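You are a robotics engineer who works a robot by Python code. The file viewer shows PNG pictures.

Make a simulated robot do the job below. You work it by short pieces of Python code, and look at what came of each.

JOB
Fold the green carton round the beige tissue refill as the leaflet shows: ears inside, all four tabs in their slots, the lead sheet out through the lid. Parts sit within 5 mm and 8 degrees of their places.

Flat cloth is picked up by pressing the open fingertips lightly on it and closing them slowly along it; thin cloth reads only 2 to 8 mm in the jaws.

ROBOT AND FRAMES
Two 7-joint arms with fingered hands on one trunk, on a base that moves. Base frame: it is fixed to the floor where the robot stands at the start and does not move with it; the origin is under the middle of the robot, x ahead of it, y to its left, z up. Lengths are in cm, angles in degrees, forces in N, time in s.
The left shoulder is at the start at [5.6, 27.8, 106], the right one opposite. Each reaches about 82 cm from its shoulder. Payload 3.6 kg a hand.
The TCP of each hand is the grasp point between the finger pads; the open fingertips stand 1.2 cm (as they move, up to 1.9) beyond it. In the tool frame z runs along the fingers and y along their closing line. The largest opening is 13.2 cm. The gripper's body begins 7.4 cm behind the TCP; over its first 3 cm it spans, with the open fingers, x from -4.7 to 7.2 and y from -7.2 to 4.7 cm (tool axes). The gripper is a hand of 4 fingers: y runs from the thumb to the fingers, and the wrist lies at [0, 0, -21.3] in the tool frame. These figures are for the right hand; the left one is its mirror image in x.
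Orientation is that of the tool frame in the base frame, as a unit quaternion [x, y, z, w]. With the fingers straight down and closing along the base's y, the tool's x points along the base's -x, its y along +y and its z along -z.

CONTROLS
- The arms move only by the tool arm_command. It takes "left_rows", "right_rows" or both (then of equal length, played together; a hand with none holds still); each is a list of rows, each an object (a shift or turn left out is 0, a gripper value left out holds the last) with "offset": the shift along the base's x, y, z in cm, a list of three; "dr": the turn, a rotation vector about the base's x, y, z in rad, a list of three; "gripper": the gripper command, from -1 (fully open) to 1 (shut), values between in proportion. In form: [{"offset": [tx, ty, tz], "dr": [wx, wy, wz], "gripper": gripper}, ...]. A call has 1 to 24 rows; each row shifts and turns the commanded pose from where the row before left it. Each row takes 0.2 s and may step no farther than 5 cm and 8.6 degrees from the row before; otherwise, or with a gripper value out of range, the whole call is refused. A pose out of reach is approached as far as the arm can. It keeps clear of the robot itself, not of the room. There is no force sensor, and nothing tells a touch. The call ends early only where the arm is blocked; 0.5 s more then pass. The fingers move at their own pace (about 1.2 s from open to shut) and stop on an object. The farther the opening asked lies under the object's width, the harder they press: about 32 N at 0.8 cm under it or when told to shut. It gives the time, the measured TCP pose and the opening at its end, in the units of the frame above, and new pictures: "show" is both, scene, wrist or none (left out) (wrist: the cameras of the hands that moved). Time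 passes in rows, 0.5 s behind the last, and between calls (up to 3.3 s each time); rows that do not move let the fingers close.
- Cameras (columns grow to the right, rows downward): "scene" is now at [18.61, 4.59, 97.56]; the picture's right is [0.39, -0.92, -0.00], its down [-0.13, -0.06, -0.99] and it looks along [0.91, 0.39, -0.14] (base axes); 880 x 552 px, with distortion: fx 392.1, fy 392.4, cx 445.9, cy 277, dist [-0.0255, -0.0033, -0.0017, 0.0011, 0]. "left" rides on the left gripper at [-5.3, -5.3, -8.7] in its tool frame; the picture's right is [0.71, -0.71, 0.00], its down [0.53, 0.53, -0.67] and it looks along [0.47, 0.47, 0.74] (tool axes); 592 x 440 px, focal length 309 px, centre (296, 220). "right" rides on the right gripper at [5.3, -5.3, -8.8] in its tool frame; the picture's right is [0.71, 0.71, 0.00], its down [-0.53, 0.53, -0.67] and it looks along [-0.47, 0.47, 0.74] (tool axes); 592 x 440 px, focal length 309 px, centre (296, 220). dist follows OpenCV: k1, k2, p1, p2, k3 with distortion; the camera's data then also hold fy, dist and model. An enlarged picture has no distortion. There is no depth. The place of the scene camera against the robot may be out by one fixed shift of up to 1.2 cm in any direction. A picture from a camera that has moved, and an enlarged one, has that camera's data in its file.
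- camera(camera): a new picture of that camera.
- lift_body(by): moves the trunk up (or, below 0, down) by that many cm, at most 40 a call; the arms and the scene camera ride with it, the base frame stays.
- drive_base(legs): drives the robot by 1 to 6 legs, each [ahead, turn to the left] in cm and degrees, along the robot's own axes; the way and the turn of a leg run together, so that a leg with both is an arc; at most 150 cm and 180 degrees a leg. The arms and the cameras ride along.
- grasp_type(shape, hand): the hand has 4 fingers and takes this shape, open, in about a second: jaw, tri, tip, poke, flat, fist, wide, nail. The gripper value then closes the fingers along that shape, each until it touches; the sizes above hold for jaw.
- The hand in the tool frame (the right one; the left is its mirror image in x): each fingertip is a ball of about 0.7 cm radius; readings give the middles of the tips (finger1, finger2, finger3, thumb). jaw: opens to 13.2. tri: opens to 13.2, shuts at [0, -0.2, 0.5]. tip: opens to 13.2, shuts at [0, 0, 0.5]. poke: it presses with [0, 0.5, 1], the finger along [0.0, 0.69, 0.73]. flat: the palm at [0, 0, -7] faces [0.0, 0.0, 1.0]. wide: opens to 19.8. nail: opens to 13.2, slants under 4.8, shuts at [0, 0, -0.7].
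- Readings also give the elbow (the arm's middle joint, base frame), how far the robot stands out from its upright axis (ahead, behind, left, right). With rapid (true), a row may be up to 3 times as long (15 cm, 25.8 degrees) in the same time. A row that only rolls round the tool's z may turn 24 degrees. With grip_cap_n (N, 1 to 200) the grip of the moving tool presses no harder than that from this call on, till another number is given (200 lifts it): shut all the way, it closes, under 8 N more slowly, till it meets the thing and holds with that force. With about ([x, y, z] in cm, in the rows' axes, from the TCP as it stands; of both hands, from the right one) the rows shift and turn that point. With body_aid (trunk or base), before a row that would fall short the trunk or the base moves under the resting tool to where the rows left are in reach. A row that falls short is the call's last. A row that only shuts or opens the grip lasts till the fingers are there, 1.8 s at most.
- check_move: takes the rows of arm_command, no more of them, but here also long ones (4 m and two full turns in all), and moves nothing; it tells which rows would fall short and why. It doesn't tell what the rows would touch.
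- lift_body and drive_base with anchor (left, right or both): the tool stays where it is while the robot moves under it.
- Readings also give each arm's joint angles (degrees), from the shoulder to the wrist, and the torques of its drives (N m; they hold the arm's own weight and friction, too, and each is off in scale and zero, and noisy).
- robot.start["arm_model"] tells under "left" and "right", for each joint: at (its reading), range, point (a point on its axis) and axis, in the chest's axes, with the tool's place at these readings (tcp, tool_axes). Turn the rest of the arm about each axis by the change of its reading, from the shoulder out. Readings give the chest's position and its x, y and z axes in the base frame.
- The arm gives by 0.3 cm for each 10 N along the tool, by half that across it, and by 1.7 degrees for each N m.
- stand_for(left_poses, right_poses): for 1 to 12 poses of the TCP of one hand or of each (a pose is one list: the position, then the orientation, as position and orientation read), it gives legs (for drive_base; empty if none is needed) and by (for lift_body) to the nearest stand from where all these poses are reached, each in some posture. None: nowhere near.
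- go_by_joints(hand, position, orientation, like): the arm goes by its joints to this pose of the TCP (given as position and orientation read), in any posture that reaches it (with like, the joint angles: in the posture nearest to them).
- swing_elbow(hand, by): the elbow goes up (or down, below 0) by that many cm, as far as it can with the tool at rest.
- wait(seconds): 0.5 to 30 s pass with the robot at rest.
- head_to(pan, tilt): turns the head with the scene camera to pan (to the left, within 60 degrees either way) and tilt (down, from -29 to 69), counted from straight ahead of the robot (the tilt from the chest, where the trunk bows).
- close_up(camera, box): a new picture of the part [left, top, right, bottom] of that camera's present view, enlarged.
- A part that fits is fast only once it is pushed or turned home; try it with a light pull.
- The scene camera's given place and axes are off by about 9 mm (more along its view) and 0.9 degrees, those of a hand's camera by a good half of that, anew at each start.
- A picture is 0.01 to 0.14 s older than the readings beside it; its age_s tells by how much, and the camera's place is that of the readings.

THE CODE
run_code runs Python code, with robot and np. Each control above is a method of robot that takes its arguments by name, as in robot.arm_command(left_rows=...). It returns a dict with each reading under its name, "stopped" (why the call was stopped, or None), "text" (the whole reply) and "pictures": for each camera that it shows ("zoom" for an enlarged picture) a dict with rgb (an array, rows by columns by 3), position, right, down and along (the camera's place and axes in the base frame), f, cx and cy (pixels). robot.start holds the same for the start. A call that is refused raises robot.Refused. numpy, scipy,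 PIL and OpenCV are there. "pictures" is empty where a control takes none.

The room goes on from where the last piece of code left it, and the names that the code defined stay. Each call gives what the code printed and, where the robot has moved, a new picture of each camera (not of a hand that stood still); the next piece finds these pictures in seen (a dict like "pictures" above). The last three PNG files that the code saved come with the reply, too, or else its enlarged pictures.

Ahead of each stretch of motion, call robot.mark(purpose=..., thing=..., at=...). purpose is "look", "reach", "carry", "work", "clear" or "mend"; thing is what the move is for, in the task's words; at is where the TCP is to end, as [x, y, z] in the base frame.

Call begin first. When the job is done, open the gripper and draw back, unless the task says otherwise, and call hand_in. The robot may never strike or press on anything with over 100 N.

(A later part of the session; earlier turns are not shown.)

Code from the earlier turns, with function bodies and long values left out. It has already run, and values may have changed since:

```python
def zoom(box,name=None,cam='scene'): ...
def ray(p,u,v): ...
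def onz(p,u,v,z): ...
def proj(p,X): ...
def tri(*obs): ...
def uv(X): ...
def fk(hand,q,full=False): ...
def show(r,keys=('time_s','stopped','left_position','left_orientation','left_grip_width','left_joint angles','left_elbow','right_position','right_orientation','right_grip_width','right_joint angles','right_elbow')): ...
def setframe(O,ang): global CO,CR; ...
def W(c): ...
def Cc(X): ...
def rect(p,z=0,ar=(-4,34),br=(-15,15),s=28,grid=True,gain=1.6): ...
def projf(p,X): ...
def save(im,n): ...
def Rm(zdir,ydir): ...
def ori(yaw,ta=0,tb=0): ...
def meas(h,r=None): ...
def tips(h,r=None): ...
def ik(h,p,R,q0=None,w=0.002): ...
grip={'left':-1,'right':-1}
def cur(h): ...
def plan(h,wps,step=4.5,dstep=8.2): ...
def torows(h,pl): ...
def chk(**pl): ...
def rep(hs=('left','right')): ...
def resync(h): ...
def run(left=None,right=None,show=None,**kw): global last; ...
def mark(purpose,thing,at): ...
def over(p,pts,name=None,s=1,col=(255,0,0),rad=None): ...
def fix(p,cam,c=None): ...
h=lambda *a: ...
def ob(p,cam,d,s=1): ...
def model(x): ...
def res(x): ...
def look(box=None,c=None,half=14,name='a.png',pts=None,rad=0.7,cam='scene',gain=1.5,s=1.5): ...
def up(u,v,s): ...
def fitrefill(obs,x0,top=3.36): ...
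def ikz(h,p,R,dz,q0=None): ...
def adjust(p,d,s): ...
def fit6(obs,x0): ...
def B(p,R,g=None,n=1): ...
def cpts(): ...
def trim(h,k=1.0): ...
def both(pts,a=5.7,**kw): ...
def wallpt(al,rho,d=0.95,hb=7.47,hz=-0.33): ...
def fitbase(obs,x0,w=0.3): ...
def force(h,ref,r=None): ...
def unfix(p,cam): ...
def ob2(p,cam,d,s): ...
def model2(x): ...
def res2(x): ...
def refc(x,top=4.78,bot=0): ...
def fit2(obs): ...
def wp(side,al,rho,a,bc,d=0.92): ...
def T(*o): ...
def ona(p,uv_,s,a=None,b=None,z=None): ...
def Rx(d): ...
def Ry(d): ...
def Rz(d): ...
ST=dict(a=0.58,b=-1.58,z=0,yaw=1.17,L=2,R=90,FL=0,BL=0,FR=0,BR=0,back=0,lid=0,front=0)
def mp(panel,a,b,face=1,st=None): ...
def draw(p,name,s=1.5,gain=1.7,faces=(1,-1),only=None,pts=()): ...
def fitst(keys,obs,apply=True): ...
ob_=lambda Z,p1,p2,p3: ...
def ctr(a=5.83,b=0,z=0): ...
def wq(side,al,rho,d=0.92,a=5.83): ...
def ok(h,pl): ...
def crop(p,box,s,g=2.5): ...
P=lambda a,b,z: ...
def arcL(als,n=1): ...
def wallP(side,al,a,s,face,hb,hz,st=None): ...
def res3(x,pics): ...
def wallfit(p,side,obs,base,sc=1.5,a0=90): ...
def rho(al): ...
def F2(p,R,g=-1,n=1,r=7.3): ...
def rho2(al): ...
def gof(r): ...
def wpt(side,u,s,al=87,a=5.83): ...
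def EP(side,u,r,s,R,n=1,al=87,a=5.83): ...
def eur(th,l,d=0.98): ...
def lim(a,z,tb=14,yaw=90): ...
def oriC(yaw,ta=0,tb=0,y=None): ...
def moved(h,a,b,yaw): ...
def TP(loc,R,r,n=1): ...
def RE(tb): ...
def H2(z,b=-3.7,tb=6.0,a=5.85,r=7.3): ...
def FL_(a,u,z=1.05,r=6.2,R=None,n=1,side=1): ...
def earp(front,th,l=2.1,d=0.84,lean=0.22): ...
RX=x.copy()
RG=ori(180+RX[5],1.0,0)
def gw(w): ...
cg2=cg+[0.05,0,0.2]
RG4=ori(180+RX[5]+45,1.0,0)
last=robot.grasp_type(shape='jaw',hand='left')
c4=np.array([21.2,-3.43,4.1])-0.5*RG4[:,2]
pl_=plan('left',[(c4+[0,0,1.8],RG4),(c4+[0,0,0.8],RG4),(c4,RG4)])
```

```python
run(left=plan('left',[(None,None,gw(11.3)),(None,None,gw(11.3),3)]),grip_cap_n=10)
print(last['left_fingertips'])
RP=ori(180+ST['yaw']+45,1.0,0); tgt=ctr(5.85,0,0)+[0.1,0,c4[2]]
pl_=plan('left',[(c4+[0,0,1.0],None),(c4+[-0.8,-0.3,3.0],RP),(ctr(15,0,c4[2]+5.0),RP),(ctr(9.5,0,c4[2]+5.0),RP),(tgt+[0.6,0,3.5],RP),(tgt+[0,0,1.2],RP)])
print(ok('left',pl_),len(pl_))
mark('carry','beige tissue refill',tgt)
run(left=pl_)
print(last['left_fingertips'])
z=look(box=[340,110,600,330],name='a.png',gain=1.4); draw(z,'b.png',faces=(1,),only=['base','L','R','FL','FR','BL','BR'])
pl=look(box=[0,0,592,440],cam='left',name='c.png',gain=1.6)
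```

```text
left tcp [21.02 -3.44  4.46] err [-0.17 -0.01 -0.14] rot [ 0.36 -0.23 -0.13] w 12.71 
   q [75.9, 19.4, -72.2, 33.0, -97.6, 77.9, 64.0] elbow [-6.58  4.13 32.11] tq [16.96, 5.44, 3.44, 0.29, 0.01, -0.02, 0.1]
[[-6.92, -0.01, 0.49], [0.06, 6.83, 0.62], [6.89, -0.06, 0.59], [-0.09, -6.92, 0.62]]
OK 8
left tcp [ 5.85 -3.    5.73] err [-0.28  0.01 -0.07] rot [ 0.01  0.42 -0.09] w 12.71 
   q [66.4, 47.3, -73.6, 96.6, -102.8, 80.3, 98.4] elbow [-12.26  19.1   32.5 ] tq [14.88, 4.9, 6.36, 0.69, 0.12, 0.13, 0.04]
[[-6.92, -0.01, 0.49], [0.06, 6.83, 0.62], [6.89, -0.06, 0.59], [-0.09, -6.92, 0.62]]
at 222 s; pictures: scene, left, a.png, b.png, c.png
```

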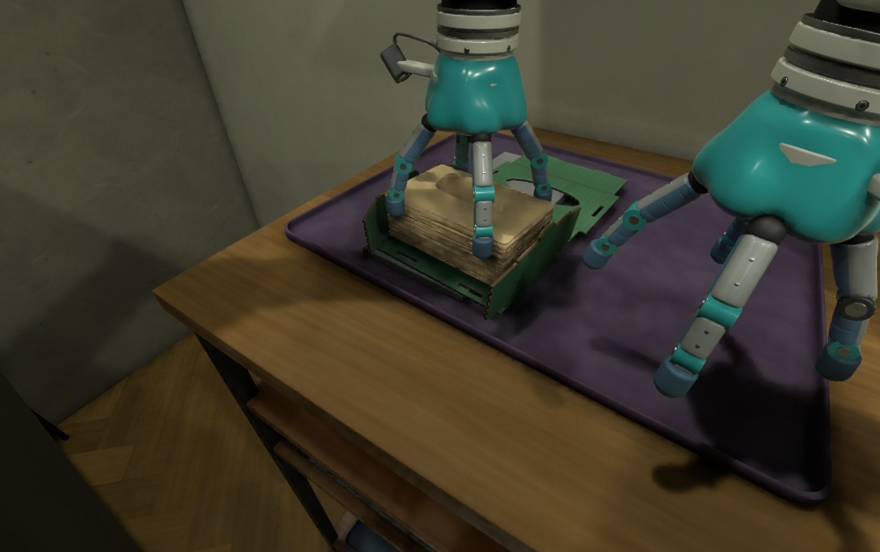

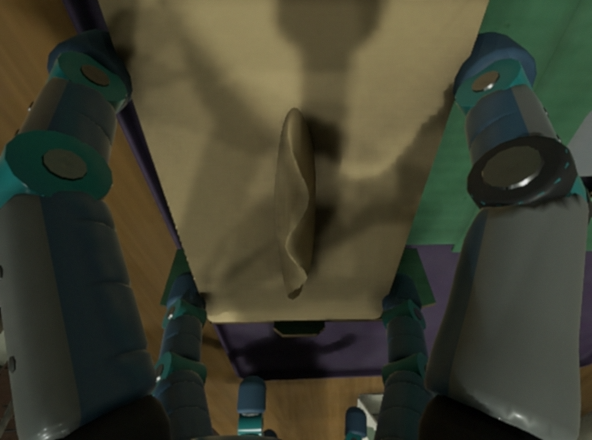

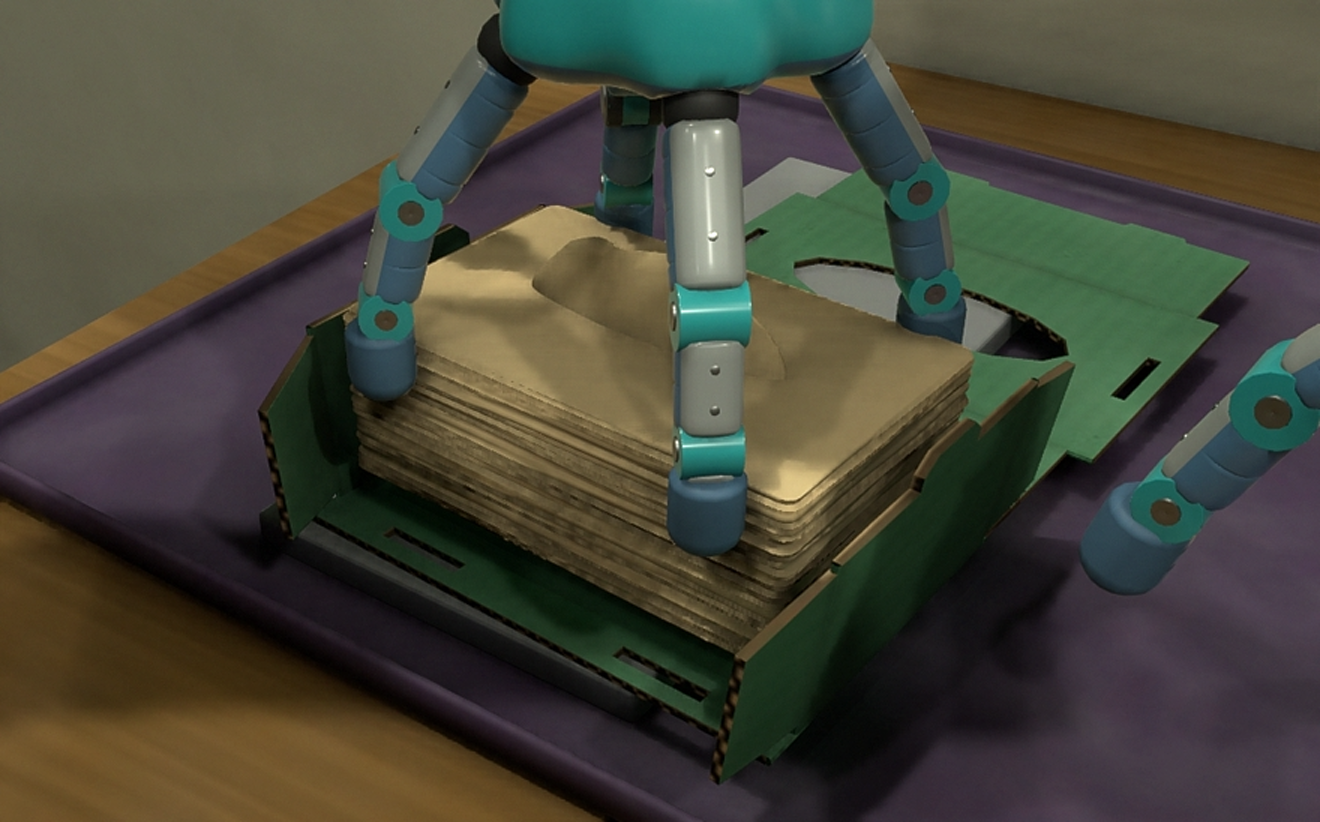

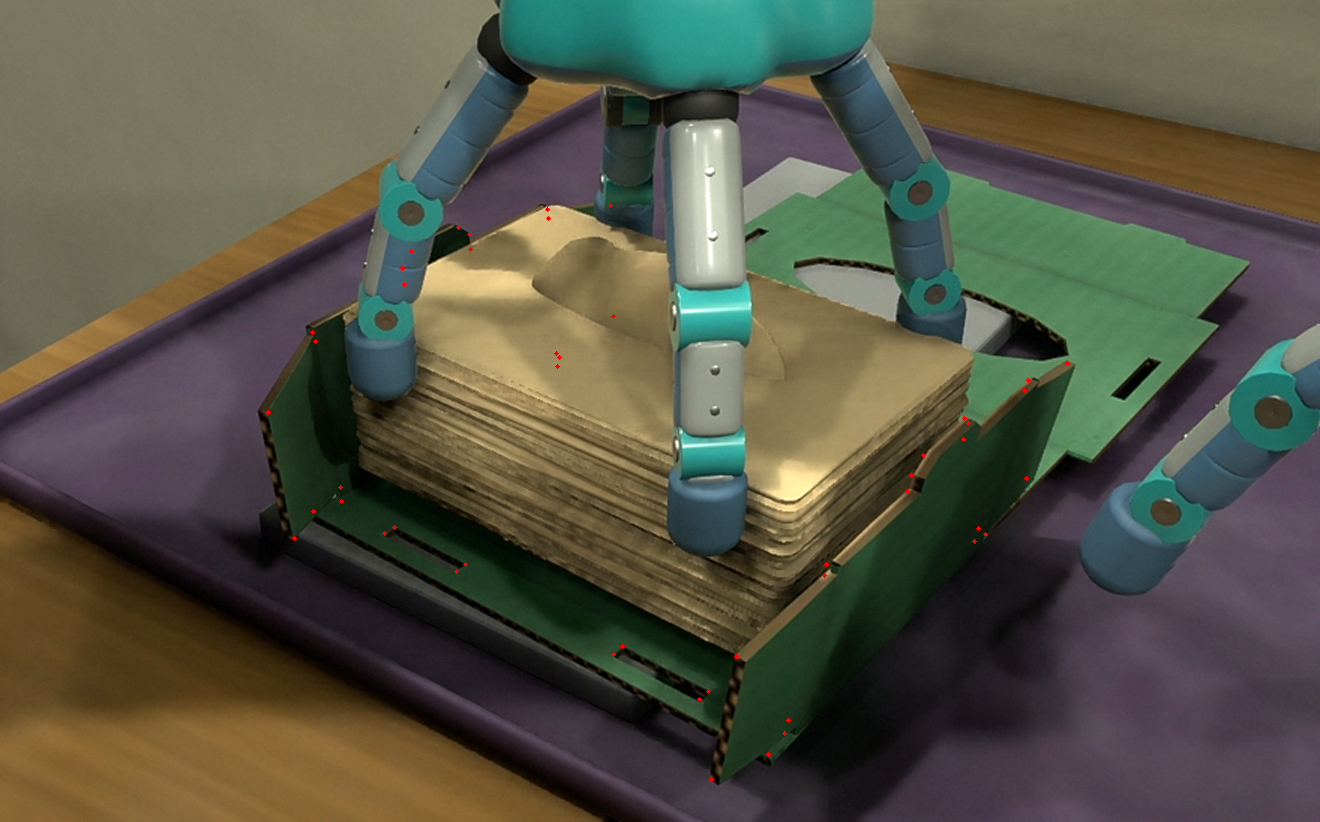

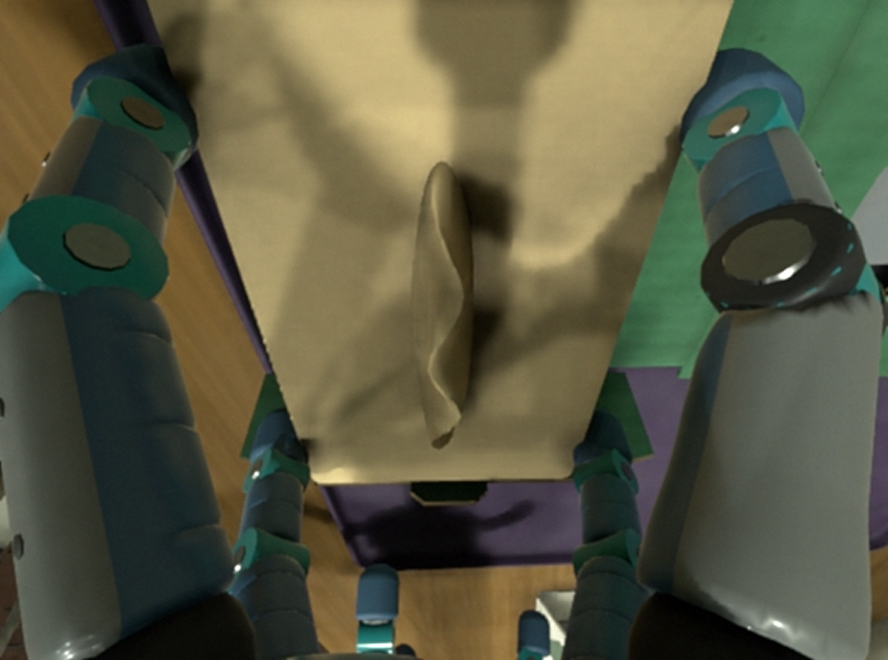

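```python
obs=[(z,'r2',up(554,201,1.5)),(z,'r3',up(978,349,1.5)),(z,'r4',up(794,508,1.5)),(z,'r1b',up(355,471,1.5)),(pl,'r4',up(311,484,1.5)),(pl,'r3',up(572,479,1.5))]
x=fit6(obs,np.array([5.85,-3.0,1.28,0,0,-3.4,4.34,6.9,4.8])); print(x.round(2), Rz(-ST['yaw'])@(x[:3]-[ST['a'],ST['b'],0]))
obs=[(z,('base',0.9,5.3,1),(393,527),1.5),(z,('base',0.9,2.65,1),(465,564),1.5),(z,('base',0.9,-2.65,1),(622,647),1.5),(z,('base',0.9,-5.3,1),(709,692),1.5),(z,('FR',-1.9,-12.06,1),(735,655),1.5),(z,('FR',-1.9,-8.19,1),(711,779),1.5),(z,('lid',26.96,-8.32,1),(1219,324),1.5),(z,('lid',16.46,-8.32,1),(1091,459),1.5),(z,('front',32.35,-7.6,1),(1249,262),1.5),(z,('R',0.96,-12.95,1),(831,564),1.5),(z,('R',10.69,-12.95,1),(1031,379),1.5),(z,('BR',13.6,-12.06,1),(1067,362),1.5)]
fitst(['a','b','yaw','R','FR','BR'],obs)
print(Rz(-ST['yaw'])@(x[:3]-[ST['a'],ST['b'],0]))
```

```text
[ 0.34  0.11  0.84 -1.41  0.1  -0.03 -0.41  0.04  0.27 -0.24 -1.5  -1.4 ]
[ 5.54 -3.04  1.27  0.14  0.52 -2.52  4.42  6.74  4.8 ] [ 5.36 -0.06  1.27]
res [ 0.6  0.5  0.1  0.6  0.2 -0.1  0.1  0.1  0.9  0.3 -0.7 -0.7 -0.9 -0.4
 -0.3 -0.8  1.6 -0.7 -0.7  0.3 -0.4  0.2 -0.2  0.6]
{'a': 0.16, 'b': -2.7, 'yaw': -3.29, 'R': 84.95, 'FR': 6.68, 'BR': 0.82}
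[ 5.39 -0.03  1.27]
at 222 s; pictures: none, as the robot has not moved
```

```python
p0,R0=cur('left'); R1=Rz(-0.4)@R0
pl_=plan('left',[(p0+[0.32,0,-0.6],R1),(p0+[0.32,0,-1.1],R1),(p0+[0.32,0,-1.4],R1)])
refL=last
run(left=pl_)
print(force('left',refL))
z=look(box=[340,110,600,330],name='a.png',gain=1.4)
pl=look(box=[120,200,472,440],cam='left',name='c.png',gain=1.8)
```

```text
left tcp [ 6.21 -2.98  4.59] err [-0.24  0.03  0.19] rot [0.08 0.17 0.47] w 12.71 
   q [65.7, 46.1, -74.1, 94.6, -103.8, 79.2, 97.6] elbow [-12.26  18.67  31.86] tq [12.45, 5.1, 4.62, 0.2, -0.17, 0.02, 0.14]
[-1.42 -0.32  6.33]
at 223 s; pictures: scene, left, a.png, c.png
```

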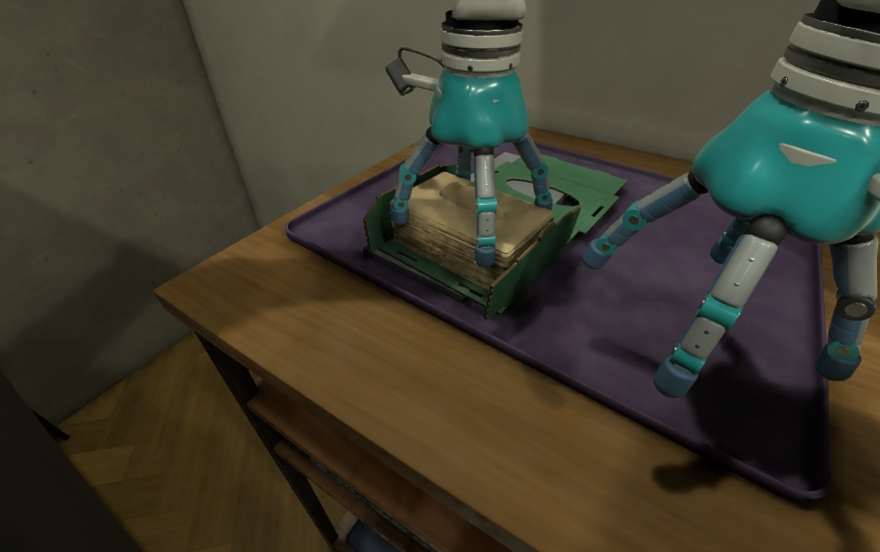

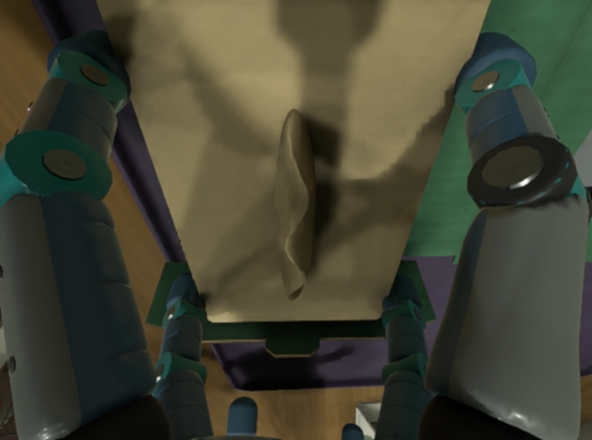

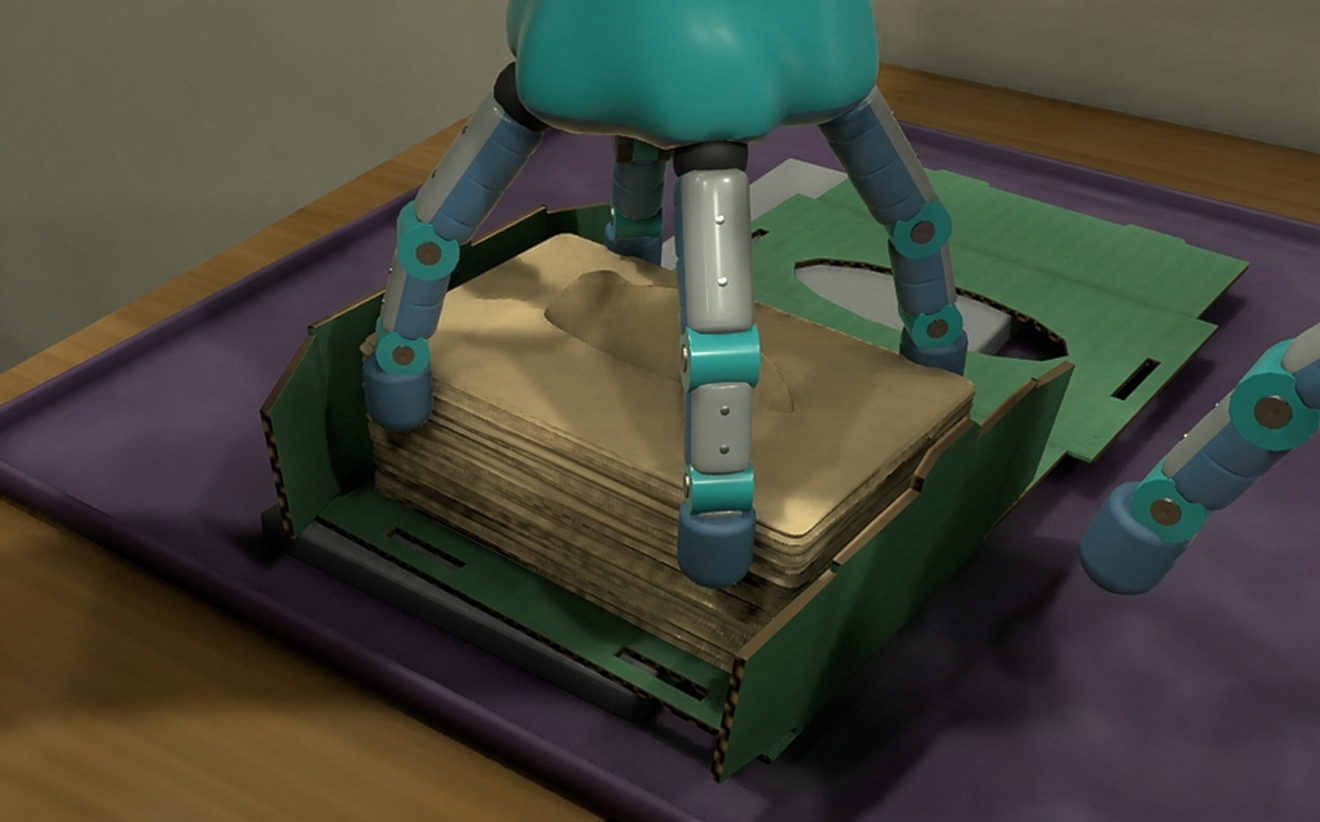

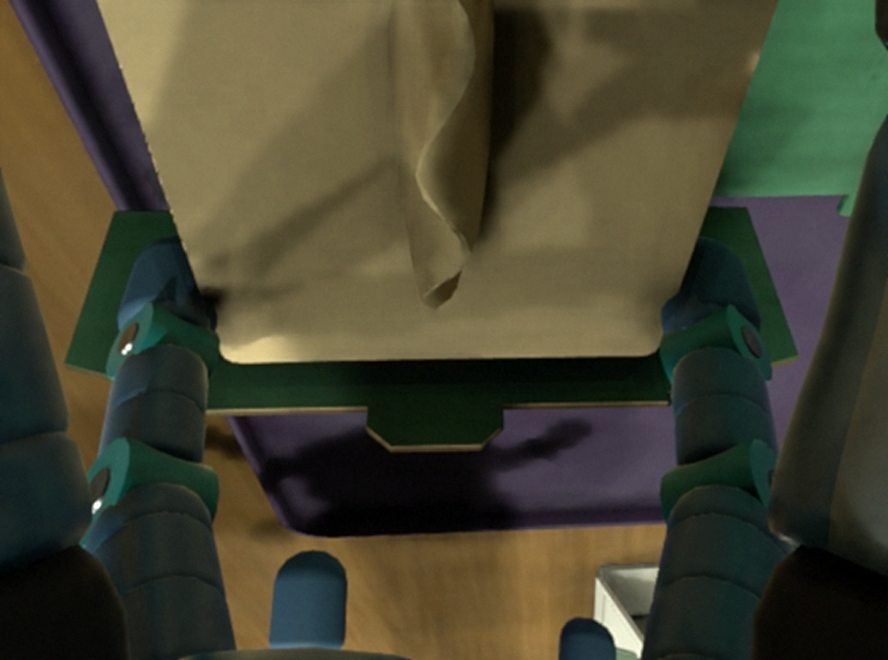

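```python
RH4=oriC(225,0,0)
pl_=plan('left',[(None,None,-1),(None,None,-1,2),TP((5.95,0,5.6),RH4,7.3),TP((5.95,0.3,6.7),RH4,7.0),TP((5.95,0.8,6.6),RH4,5.6),TP((5.95,0.8,6.4),RH4,4.5),TP((5.95,0.8,6.3),RH4,4.5,2),TP((5.95,0.8,5.9),RH4,4.5)])
pl_=[(p,R,-1.0 if i<4 else g) for i,(p,R,g) in enumerate(pl_)]
RRe=oriC(90,0,2)
def FR_(a,u,z=2.3,n=1): return FL_(a,u,z,7.3,RRe,n,-1)
pr_=plan('right',[FR_(-1.2,-2.4,2.8,n=8),FR_(-1.2,-1.3,n=2)])
print(ok('left',pl_),ok('right',pr_),len(pl_),len(pr_))
mark('reach','top of the refill and front right ear',pl_[-1][0])
run(left=pl_,right=pr_,grip_cap_n=10); refL=last
print(tips('left'),last['left_fingertips'])
run(left=plan('left',[TP((5.95,0.8,5.2),RH4,4.5),TP((5.95,0.8,4.65),RH4,4.5)]))
print(force('left',refL),tips('left'),last['left_fingertips'],tips('right')[1])
z=look(box=[340,110,600,330],name='a.png',gain=1.4)
```

```text
OK OK 10 10
left tcp [ 5.87 -2.15  6.28] err [-0.27  0.09 -0.12] rot [0.13 0.09 0.4 ] w 12.94 
   q [66.6, 48.3, -72.9, 96.4, -101.5, 81.2, 97.6] elbow [-12.73  19.48  33.03] tq [14.69, 6.14, 6.56, 0.68, 0.0, 0.07, 0.13]
right tcp [ -1.92 -18.65   2.66] err [0.05 0.16 0.12] rot [-0.38  0.22  0.05] w 13.17 
   q [75.7, 10.5, -83.4, 84.3, 74.8, -77.8, 8.1] elbow [ -2.23 -47.75  30.27] tq [13.14, 1.52, 5.31, 0.58, 0.09, -0.11, -0.01]
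[[ 1.24  2.97  5.64]
 [ 0.72 -6.8   5.58]
 [10.54 -7.22  5.67]
 [10.96  2.43  5.6 ]] [[-6.9, 0.0, 0.66], [0.0, 6.94, 0.7], [6.89, -0.06, 0.59], [0.02, -6.85, 0.68]]
left tcp [ 6.05 -2.3   5.05] err [-0.1  -0.06 -0.1 ] rot [0.13 0.09 0.33] w 12.94 
   q [65.7, 47.5, -73.5, 95.3, -102.6, 80.2, 97.2] elbow [-12.39  19.28  31.99] tq [13.81, 5.15, 6.41, 1.02, 0.04, 0.03, 0.15]
[0.18 0.49 1.18] [[ 1.43  2.83  4.41]
 [ 0.89 -6.94  4.35]
 [10.71 -7.37  4.44]
 [11.15  2.28  4.37]] [[-6.9, 0.0, 0.66], [0.0, 6.94, 0.7], [6.89, -0.06, 0.59], [0.02, -6.85, 0.68]] [ -1.49 -11.31   2.34]
at 226 s; pictures: scene, right, left, a.png
```

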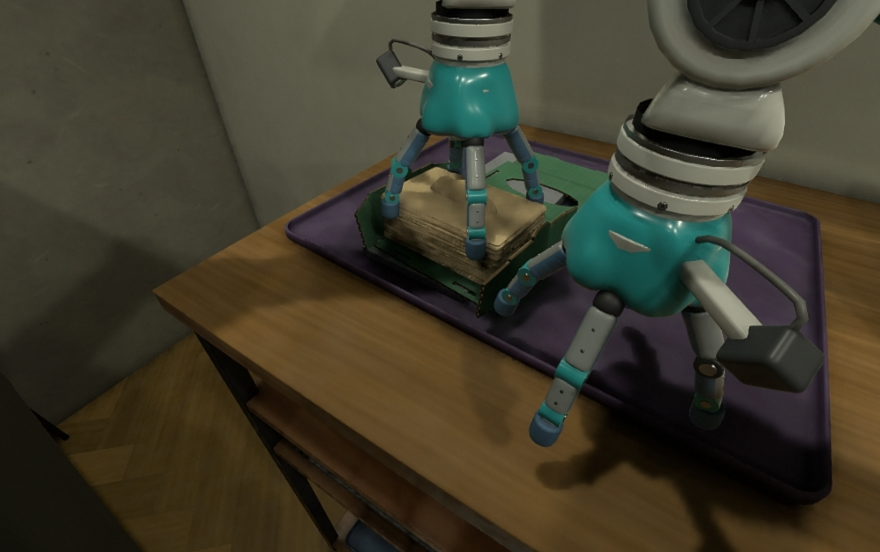

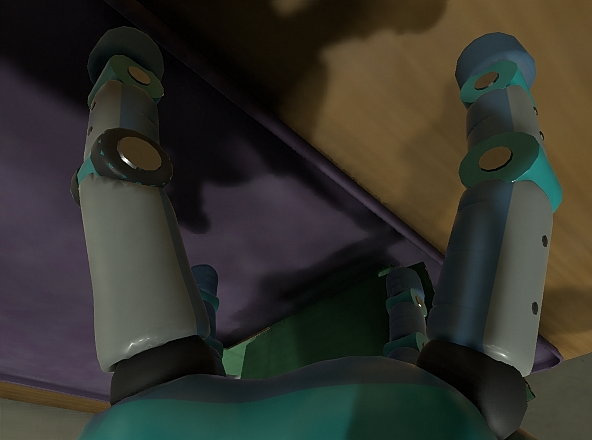

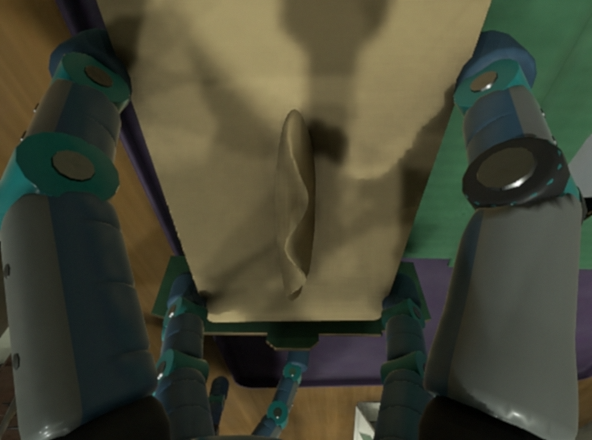

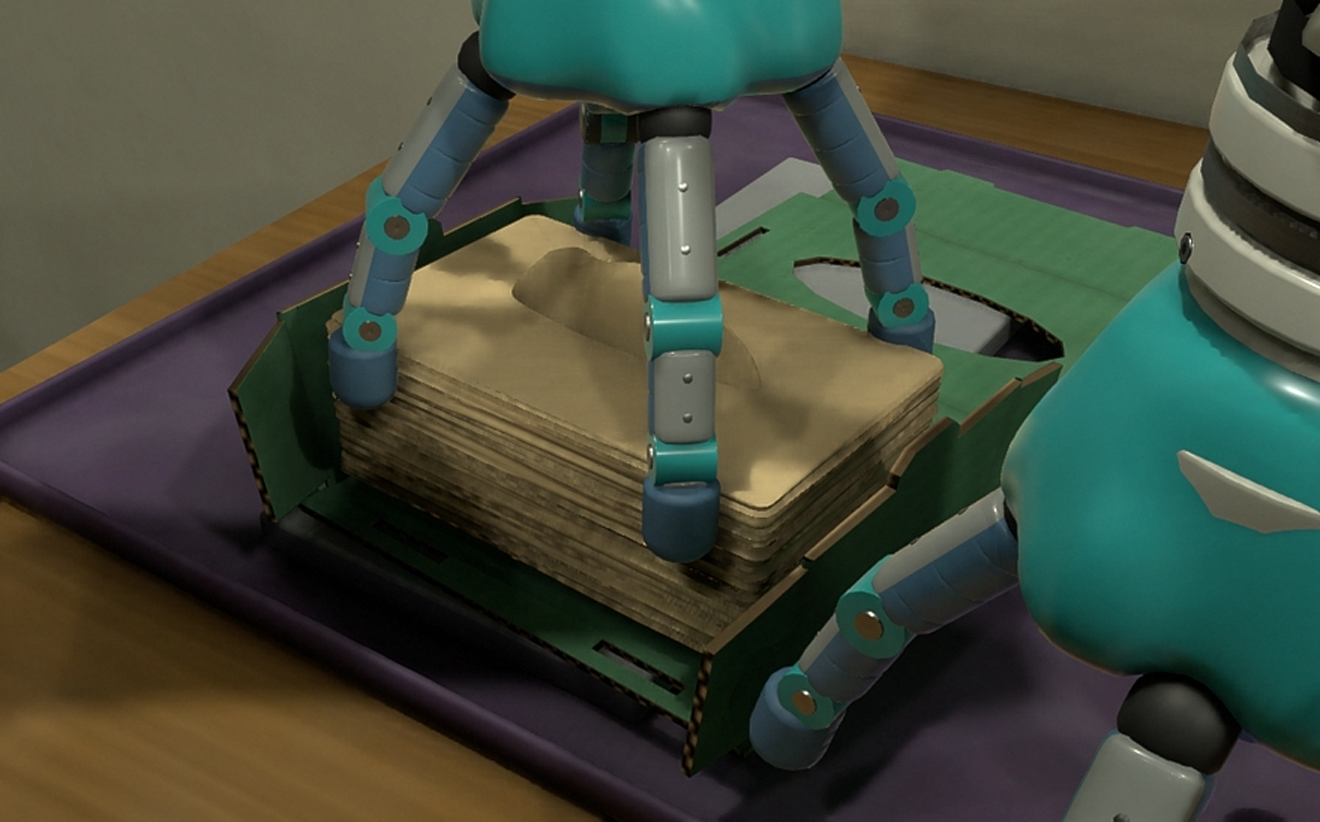

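```python
p0,R0=cur('left')
mark('mend','beige tissue refill',p0+[0,-0.35,-0.2])
run(left=plan('left',[(p0+[0,-0.35,-0.2],R0,None,2)]))
z=look(box=[340,110,600,330],name='a.png',gain=1.8)
pl=look(box=[120,200,472,440],cam='left',name='c.png',gain=1.8)
```

```text
left tcp [ 5.97 -2.53  4.95] err [-0.17  0.06  0.  ] rot [0.13 0.09 0.4 ] w 12.94 
   q [65.7, 47.0, -73.6, 95.0, -102.8, 80.1, 97.5] elbow [-12.44  19.06  31.86] tq [13.65, 4.86, 6.01, 1.18, -0.03, -0.04, 0.17]
at 227 s; pictures: scene, a.png, c.png
```

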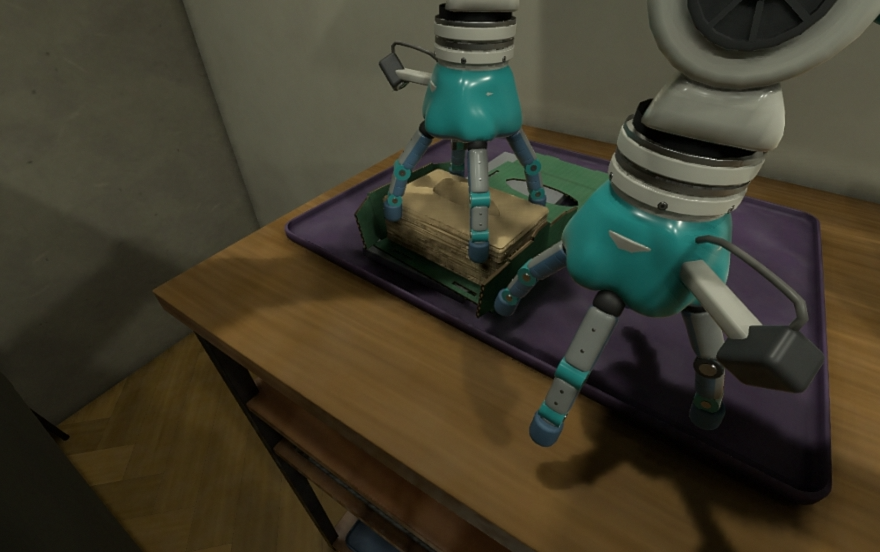

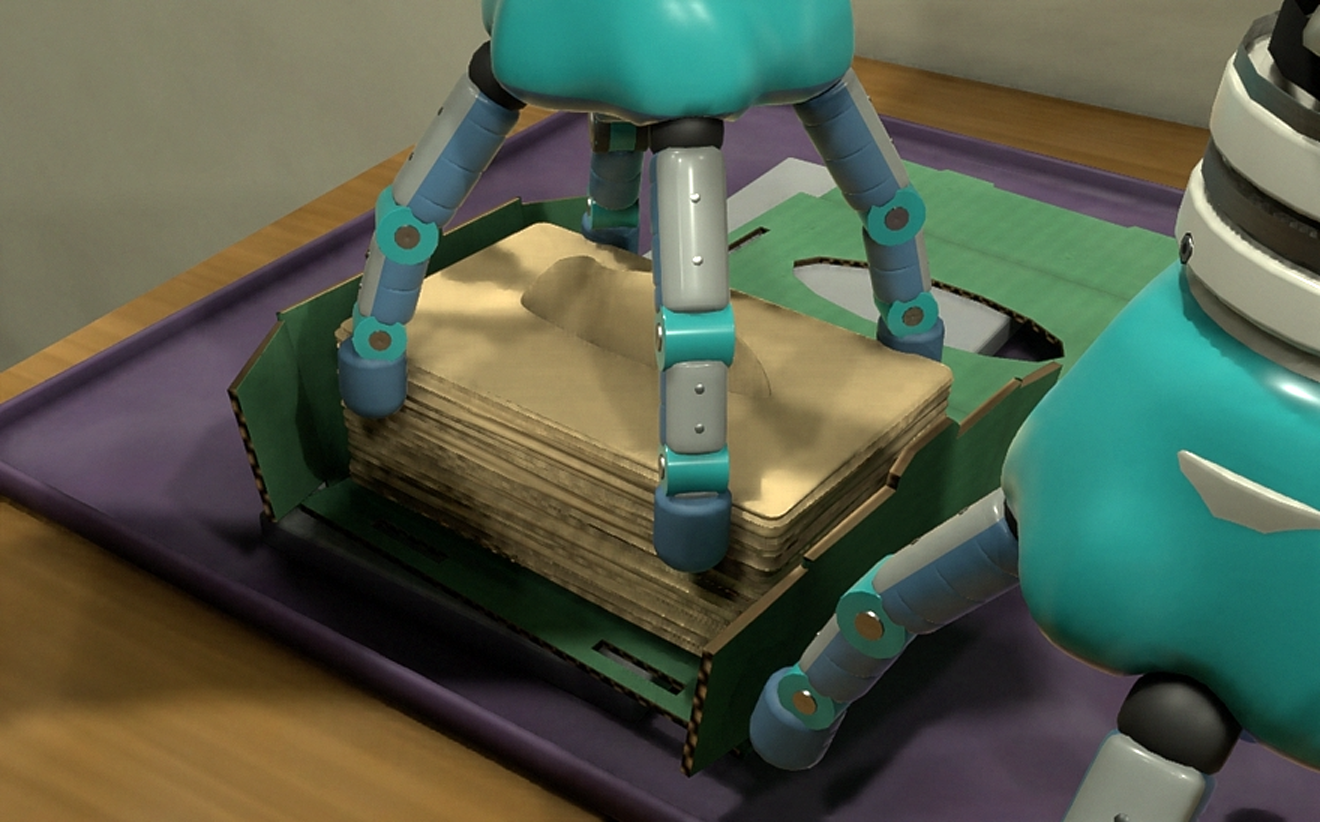

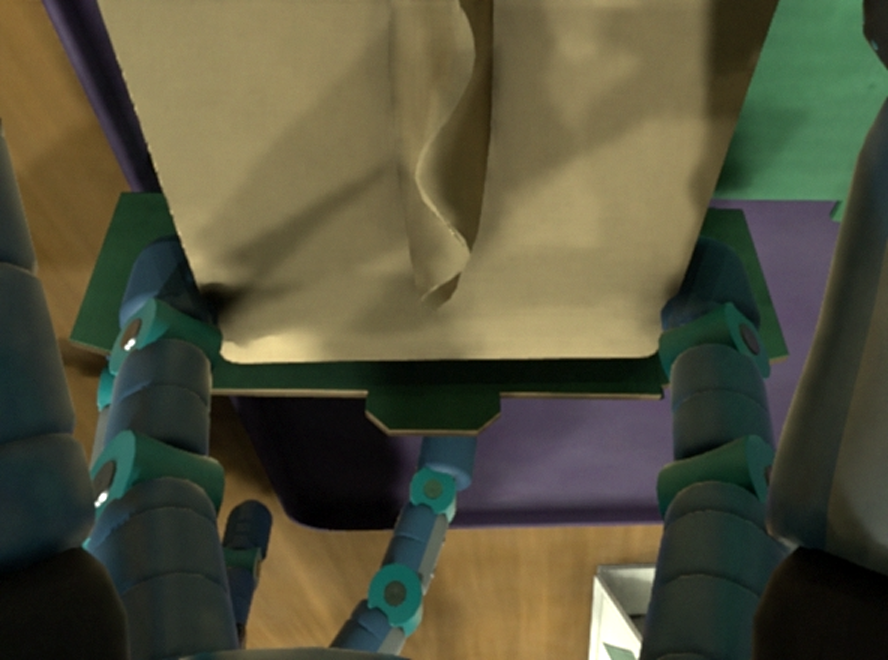

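```python
obs=[(z,('base',0.9,-2.65,1),(600,640),1.5),(z,('base',0.9,-5.3,1),(685,685),1.5),(z,('FR',-1.9,-12.06,1),(703,651),1.5),(z,('FR',-1.9,-8.19,1),(682,772),1.5),(z,('R',0.96,-12.95,1),(803,558),1.5),(z,('R',10.69,-12.95,1),(1016,377),1.5),(z,('BR',13.6,-12.06,1),(1055,362),1.5),(z,('L',0.96,12.95,1),(283,318),1.5),(z,('L',10.69,12.95,1),(521,201),1.5),(z,('FL',-1.9,12.06,1),(236,393),1.5),(z,('FL',-1.9,8.19,1),(275,522),1.5),(z,('lid',26.96,8.32,1),(800,192),1.5),(z,('front',32.35,7.6,1),(897,159),1.5)]
fitst(['a','b','yaw','R','L','FR','FL'],obs)
obs=[(z,'r2',up(541,218,1.5)),(z,'r3',up(958,369,1.5)),(z,'r4',up(778,524,1.5)),(z,'r1b',up(348,481,1.5)),(pl,'r4',up(223,363,1.5)),(pl,'r3',up(658,357,1.5))]
x=fit6(obs,np.array([5.95,-2.55,0.4,0,0,-3.0,4.34,6.88,4.8])); print(x.round(2), Rz(-ST['yaw'])@(x[:3]-[ST['a'],ST['b'],0]))
print(Rz(-ST['yaw'])@(meas('left')[0]-[ST['a'],ST['b'],0]))
draw(z,'b.png',faces=(1,))
```

```text
res [ 1.1  0.1  0.5  0.9  1.3 -0.9 -0.4 -0.1 -1.5  1.5 -0.9  1.8 -0.2  1.3
 -0.4 -1.2  1.4 -1.1 -0.2 -1.   0.2  0.3  3.  -0.2 -4.  -2.7]
{'a': 0.14, 'b': -2.11, 'yaw': -4.81, 'R': 84.93, 'L': 77.79, 'FR': 6.14, 'FL': 19.28}
[ 0.82  0.29  0.31 -1.21 -0.32  0.32 -1.    0.1   0.83  0.14 -0.78 -0.26]
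[ 5.7  -2.51  0.54  0.47  0.78 -2.42  4.38  6.78  4.78] [5.58 0.07 0.54]
[5.85 0.07 4.95]
at 227 s; pictures: b.png
```

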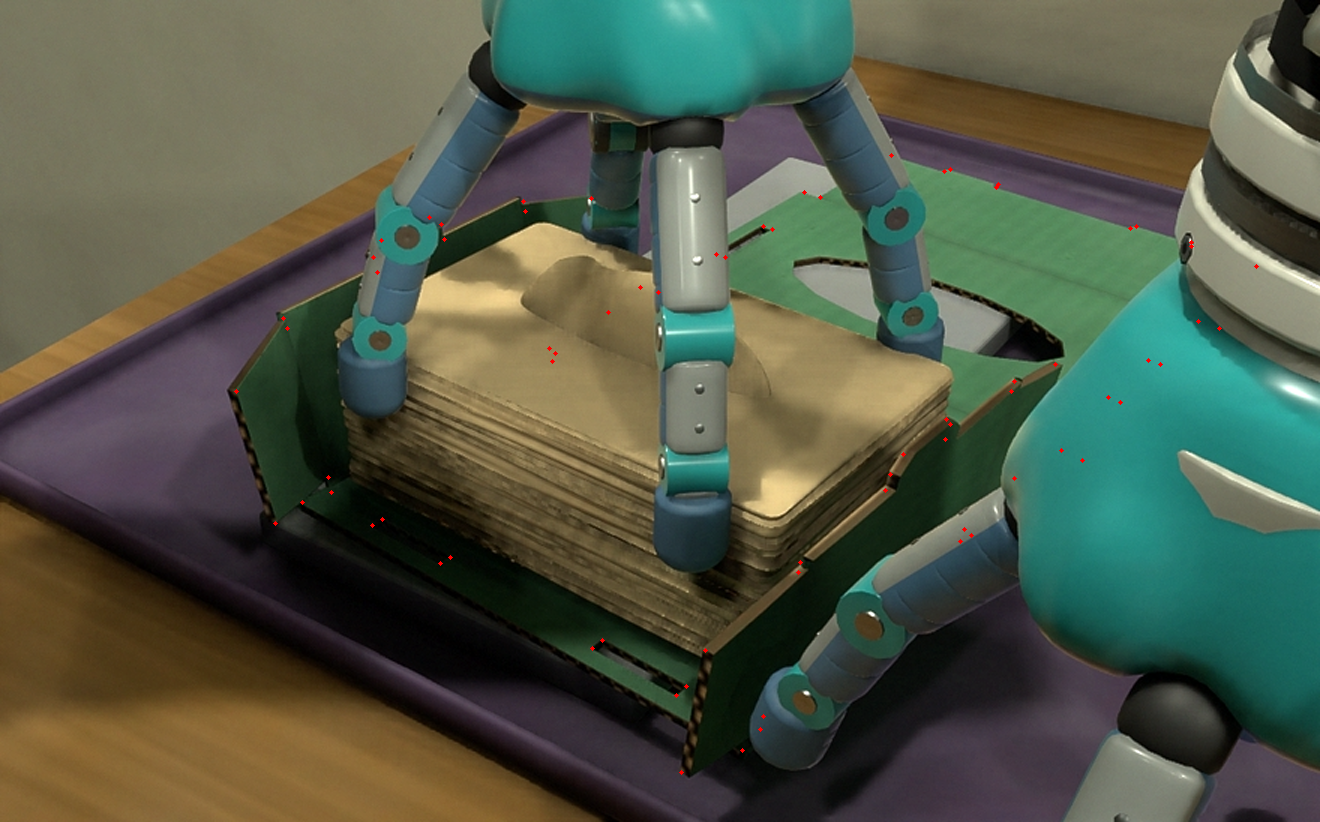

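```python
p0,R0=cur('left'); R1=Rz(-2.3)@R0
mark('carry','beige tissue refill',p0+[0.12,-0.05,-0.5])
run(left=plan('left',[(p0+[0.12,-0.07,-0.15],R1,None,2),(p0+[0.12,-0.07,-0.5],R1,None,2)]))
run(left=plan('left',[(None,None,-1)]),grip_cap_n=30)
print(last['time_s'],last['left_fingertips'])
pl=look(box=[0,0,592,440],cam='left',name='c.png',gain=1.8)
```

```text
left tcp [ 6.11 -2.68  4.51] err [-0.15 -0.02  0.06] rot [ 0.18 -0.27  0.18] w 12.94 
   q [65.6, 46.5, -74.0, 94.4, -103.1, 79.6, 94.9] elbow [-12.49  18.65  31.89] tq [12.29, 4.98, 5.13, 0.67, 0.01, -0.1, 0.13]
left tcp [ 6.14 -2.52  4.48] err [-0.12  0.14  0.03] rot [ 0.18 -0.27  0.18] w 13.1 
   q [65.5, 46.5, -74.0, 94.5, -103.1, 79.6, 95.0] elbow [-12.58  18.66  31.63] tq [12.64, 5.07, 5.65, 0.43, 0.1, 0.03, 0.07]
228.3 [[-7.1, 0.01, 0.61], [0.04, 7.09, 0.59], [7.15, -0.02, 0.58], [0.07, -7.13, 0.61]]
at 228 s; pictures: scene, left, c.png
```

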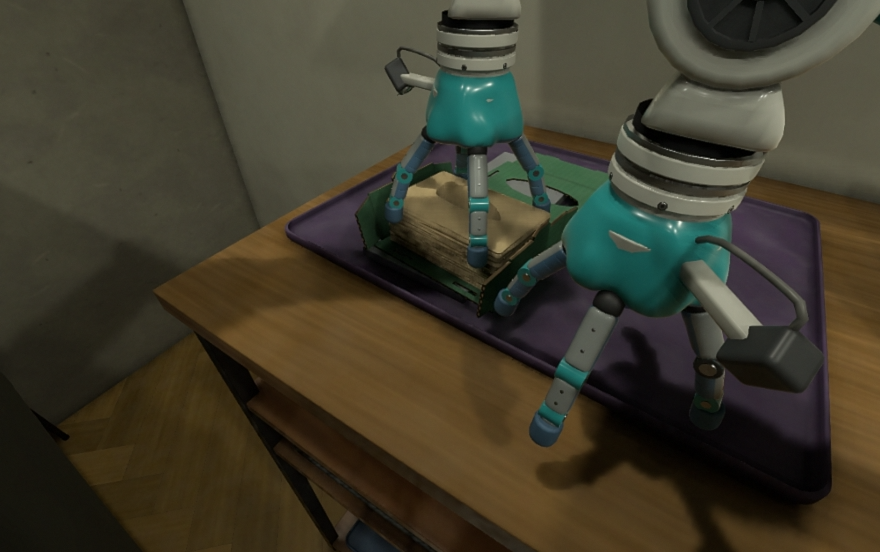

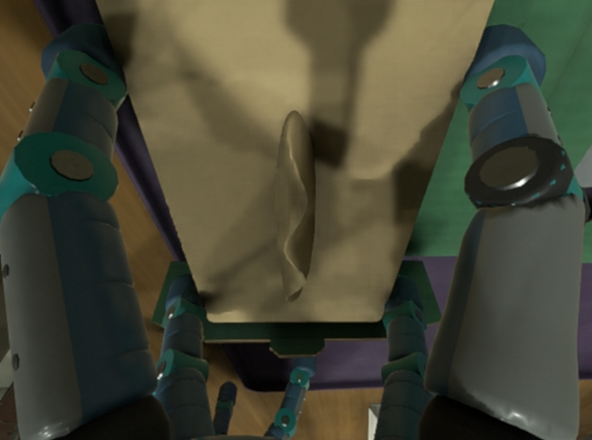

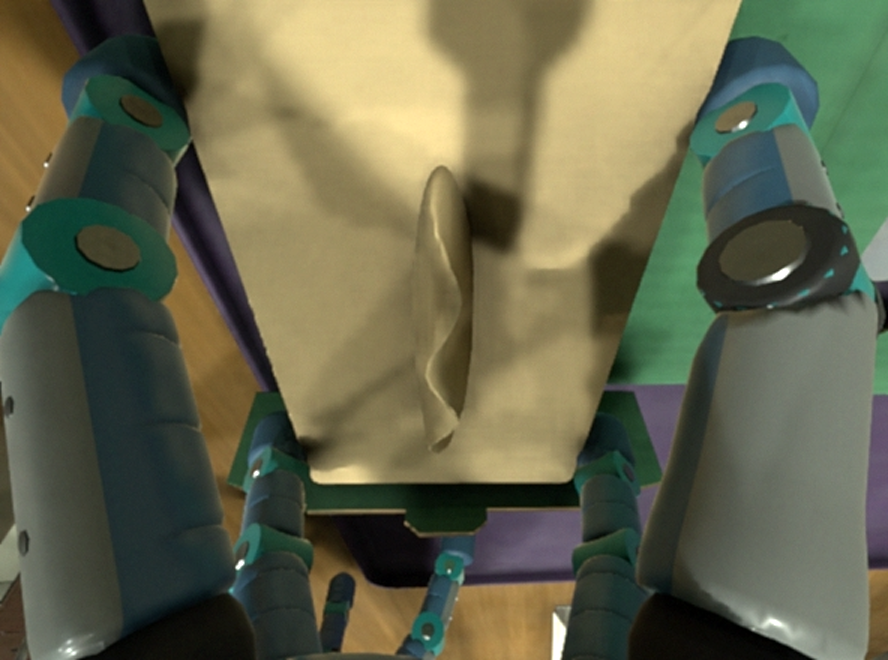

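```python
last=robot.wait(seconds=1.5); print(last['time_s'],last['left_grip_width'],last['left_fingertips'])
```

```text
229.8 13.18 [[-7.1, 0.01, 0.61], [0.03, 6.98, 0.58], [7.15, -0.02, 0.58], [0.07, -7.13, 0.61]]
at 230 s; pictures: scene
```

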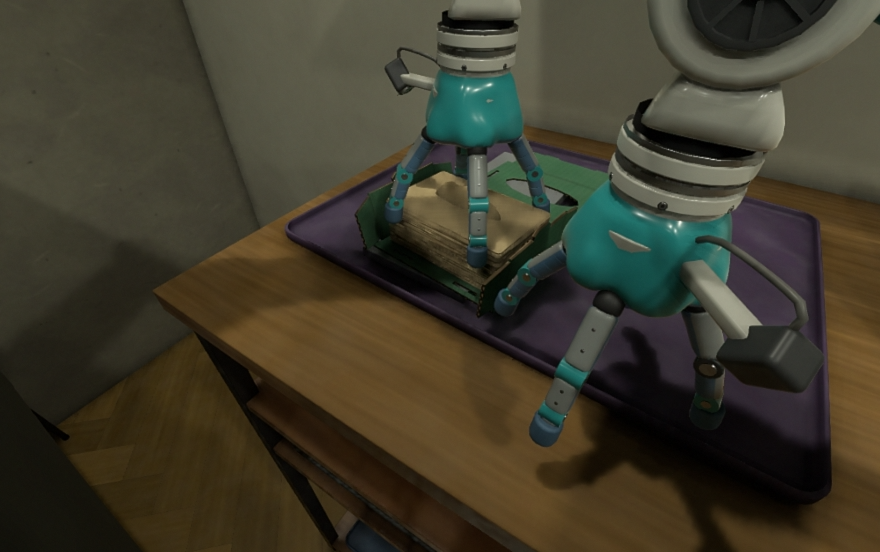

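```python
mark('clear','beige tissue refill',cur('left')[0])
last=robot.grasp_type(shape='jaw',hand='left'); print(last['time_s'],last['left_grip_width'],last['left_fingertips'])
```

```text
230.7 13.18 [[-7.23, 0.05, 0.55], [0.02, 7.36, 0.56], [7.35, -0.07, 0.52], [-0.02, -7.43, 0.46]]
at 231 s; pictures: scene
```

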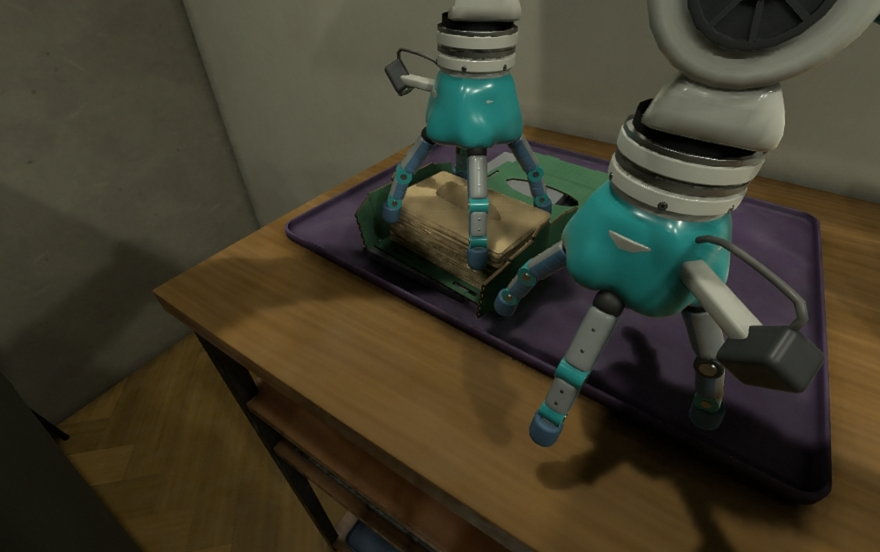

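```python
grip['left']=-1.0
p0,R0=cur('left')
run(left=plan('left',[(p0+[0,0,1.0],R0),(p0+[0,0,2.4],R0)]))
z=look(box=[340,110,600,330],name='a.png',gain=1.6)
```

```text
left tcp [ 5.98 -2.82  6.71] err [-0.29 -0.16 -0.14] rot [0.05 0.22 0.18] w 13.09 
   q [67.3, 47.6, -72.7, 95.8, -101.0, 81.8, 95.3] elbow [-12.44  18.74  33.03] tq [14.32, 4.95, 6.44, 0.37, 0.12, 0.15, 0.06]
at 232 s; pictures: scene, left, a.png
```

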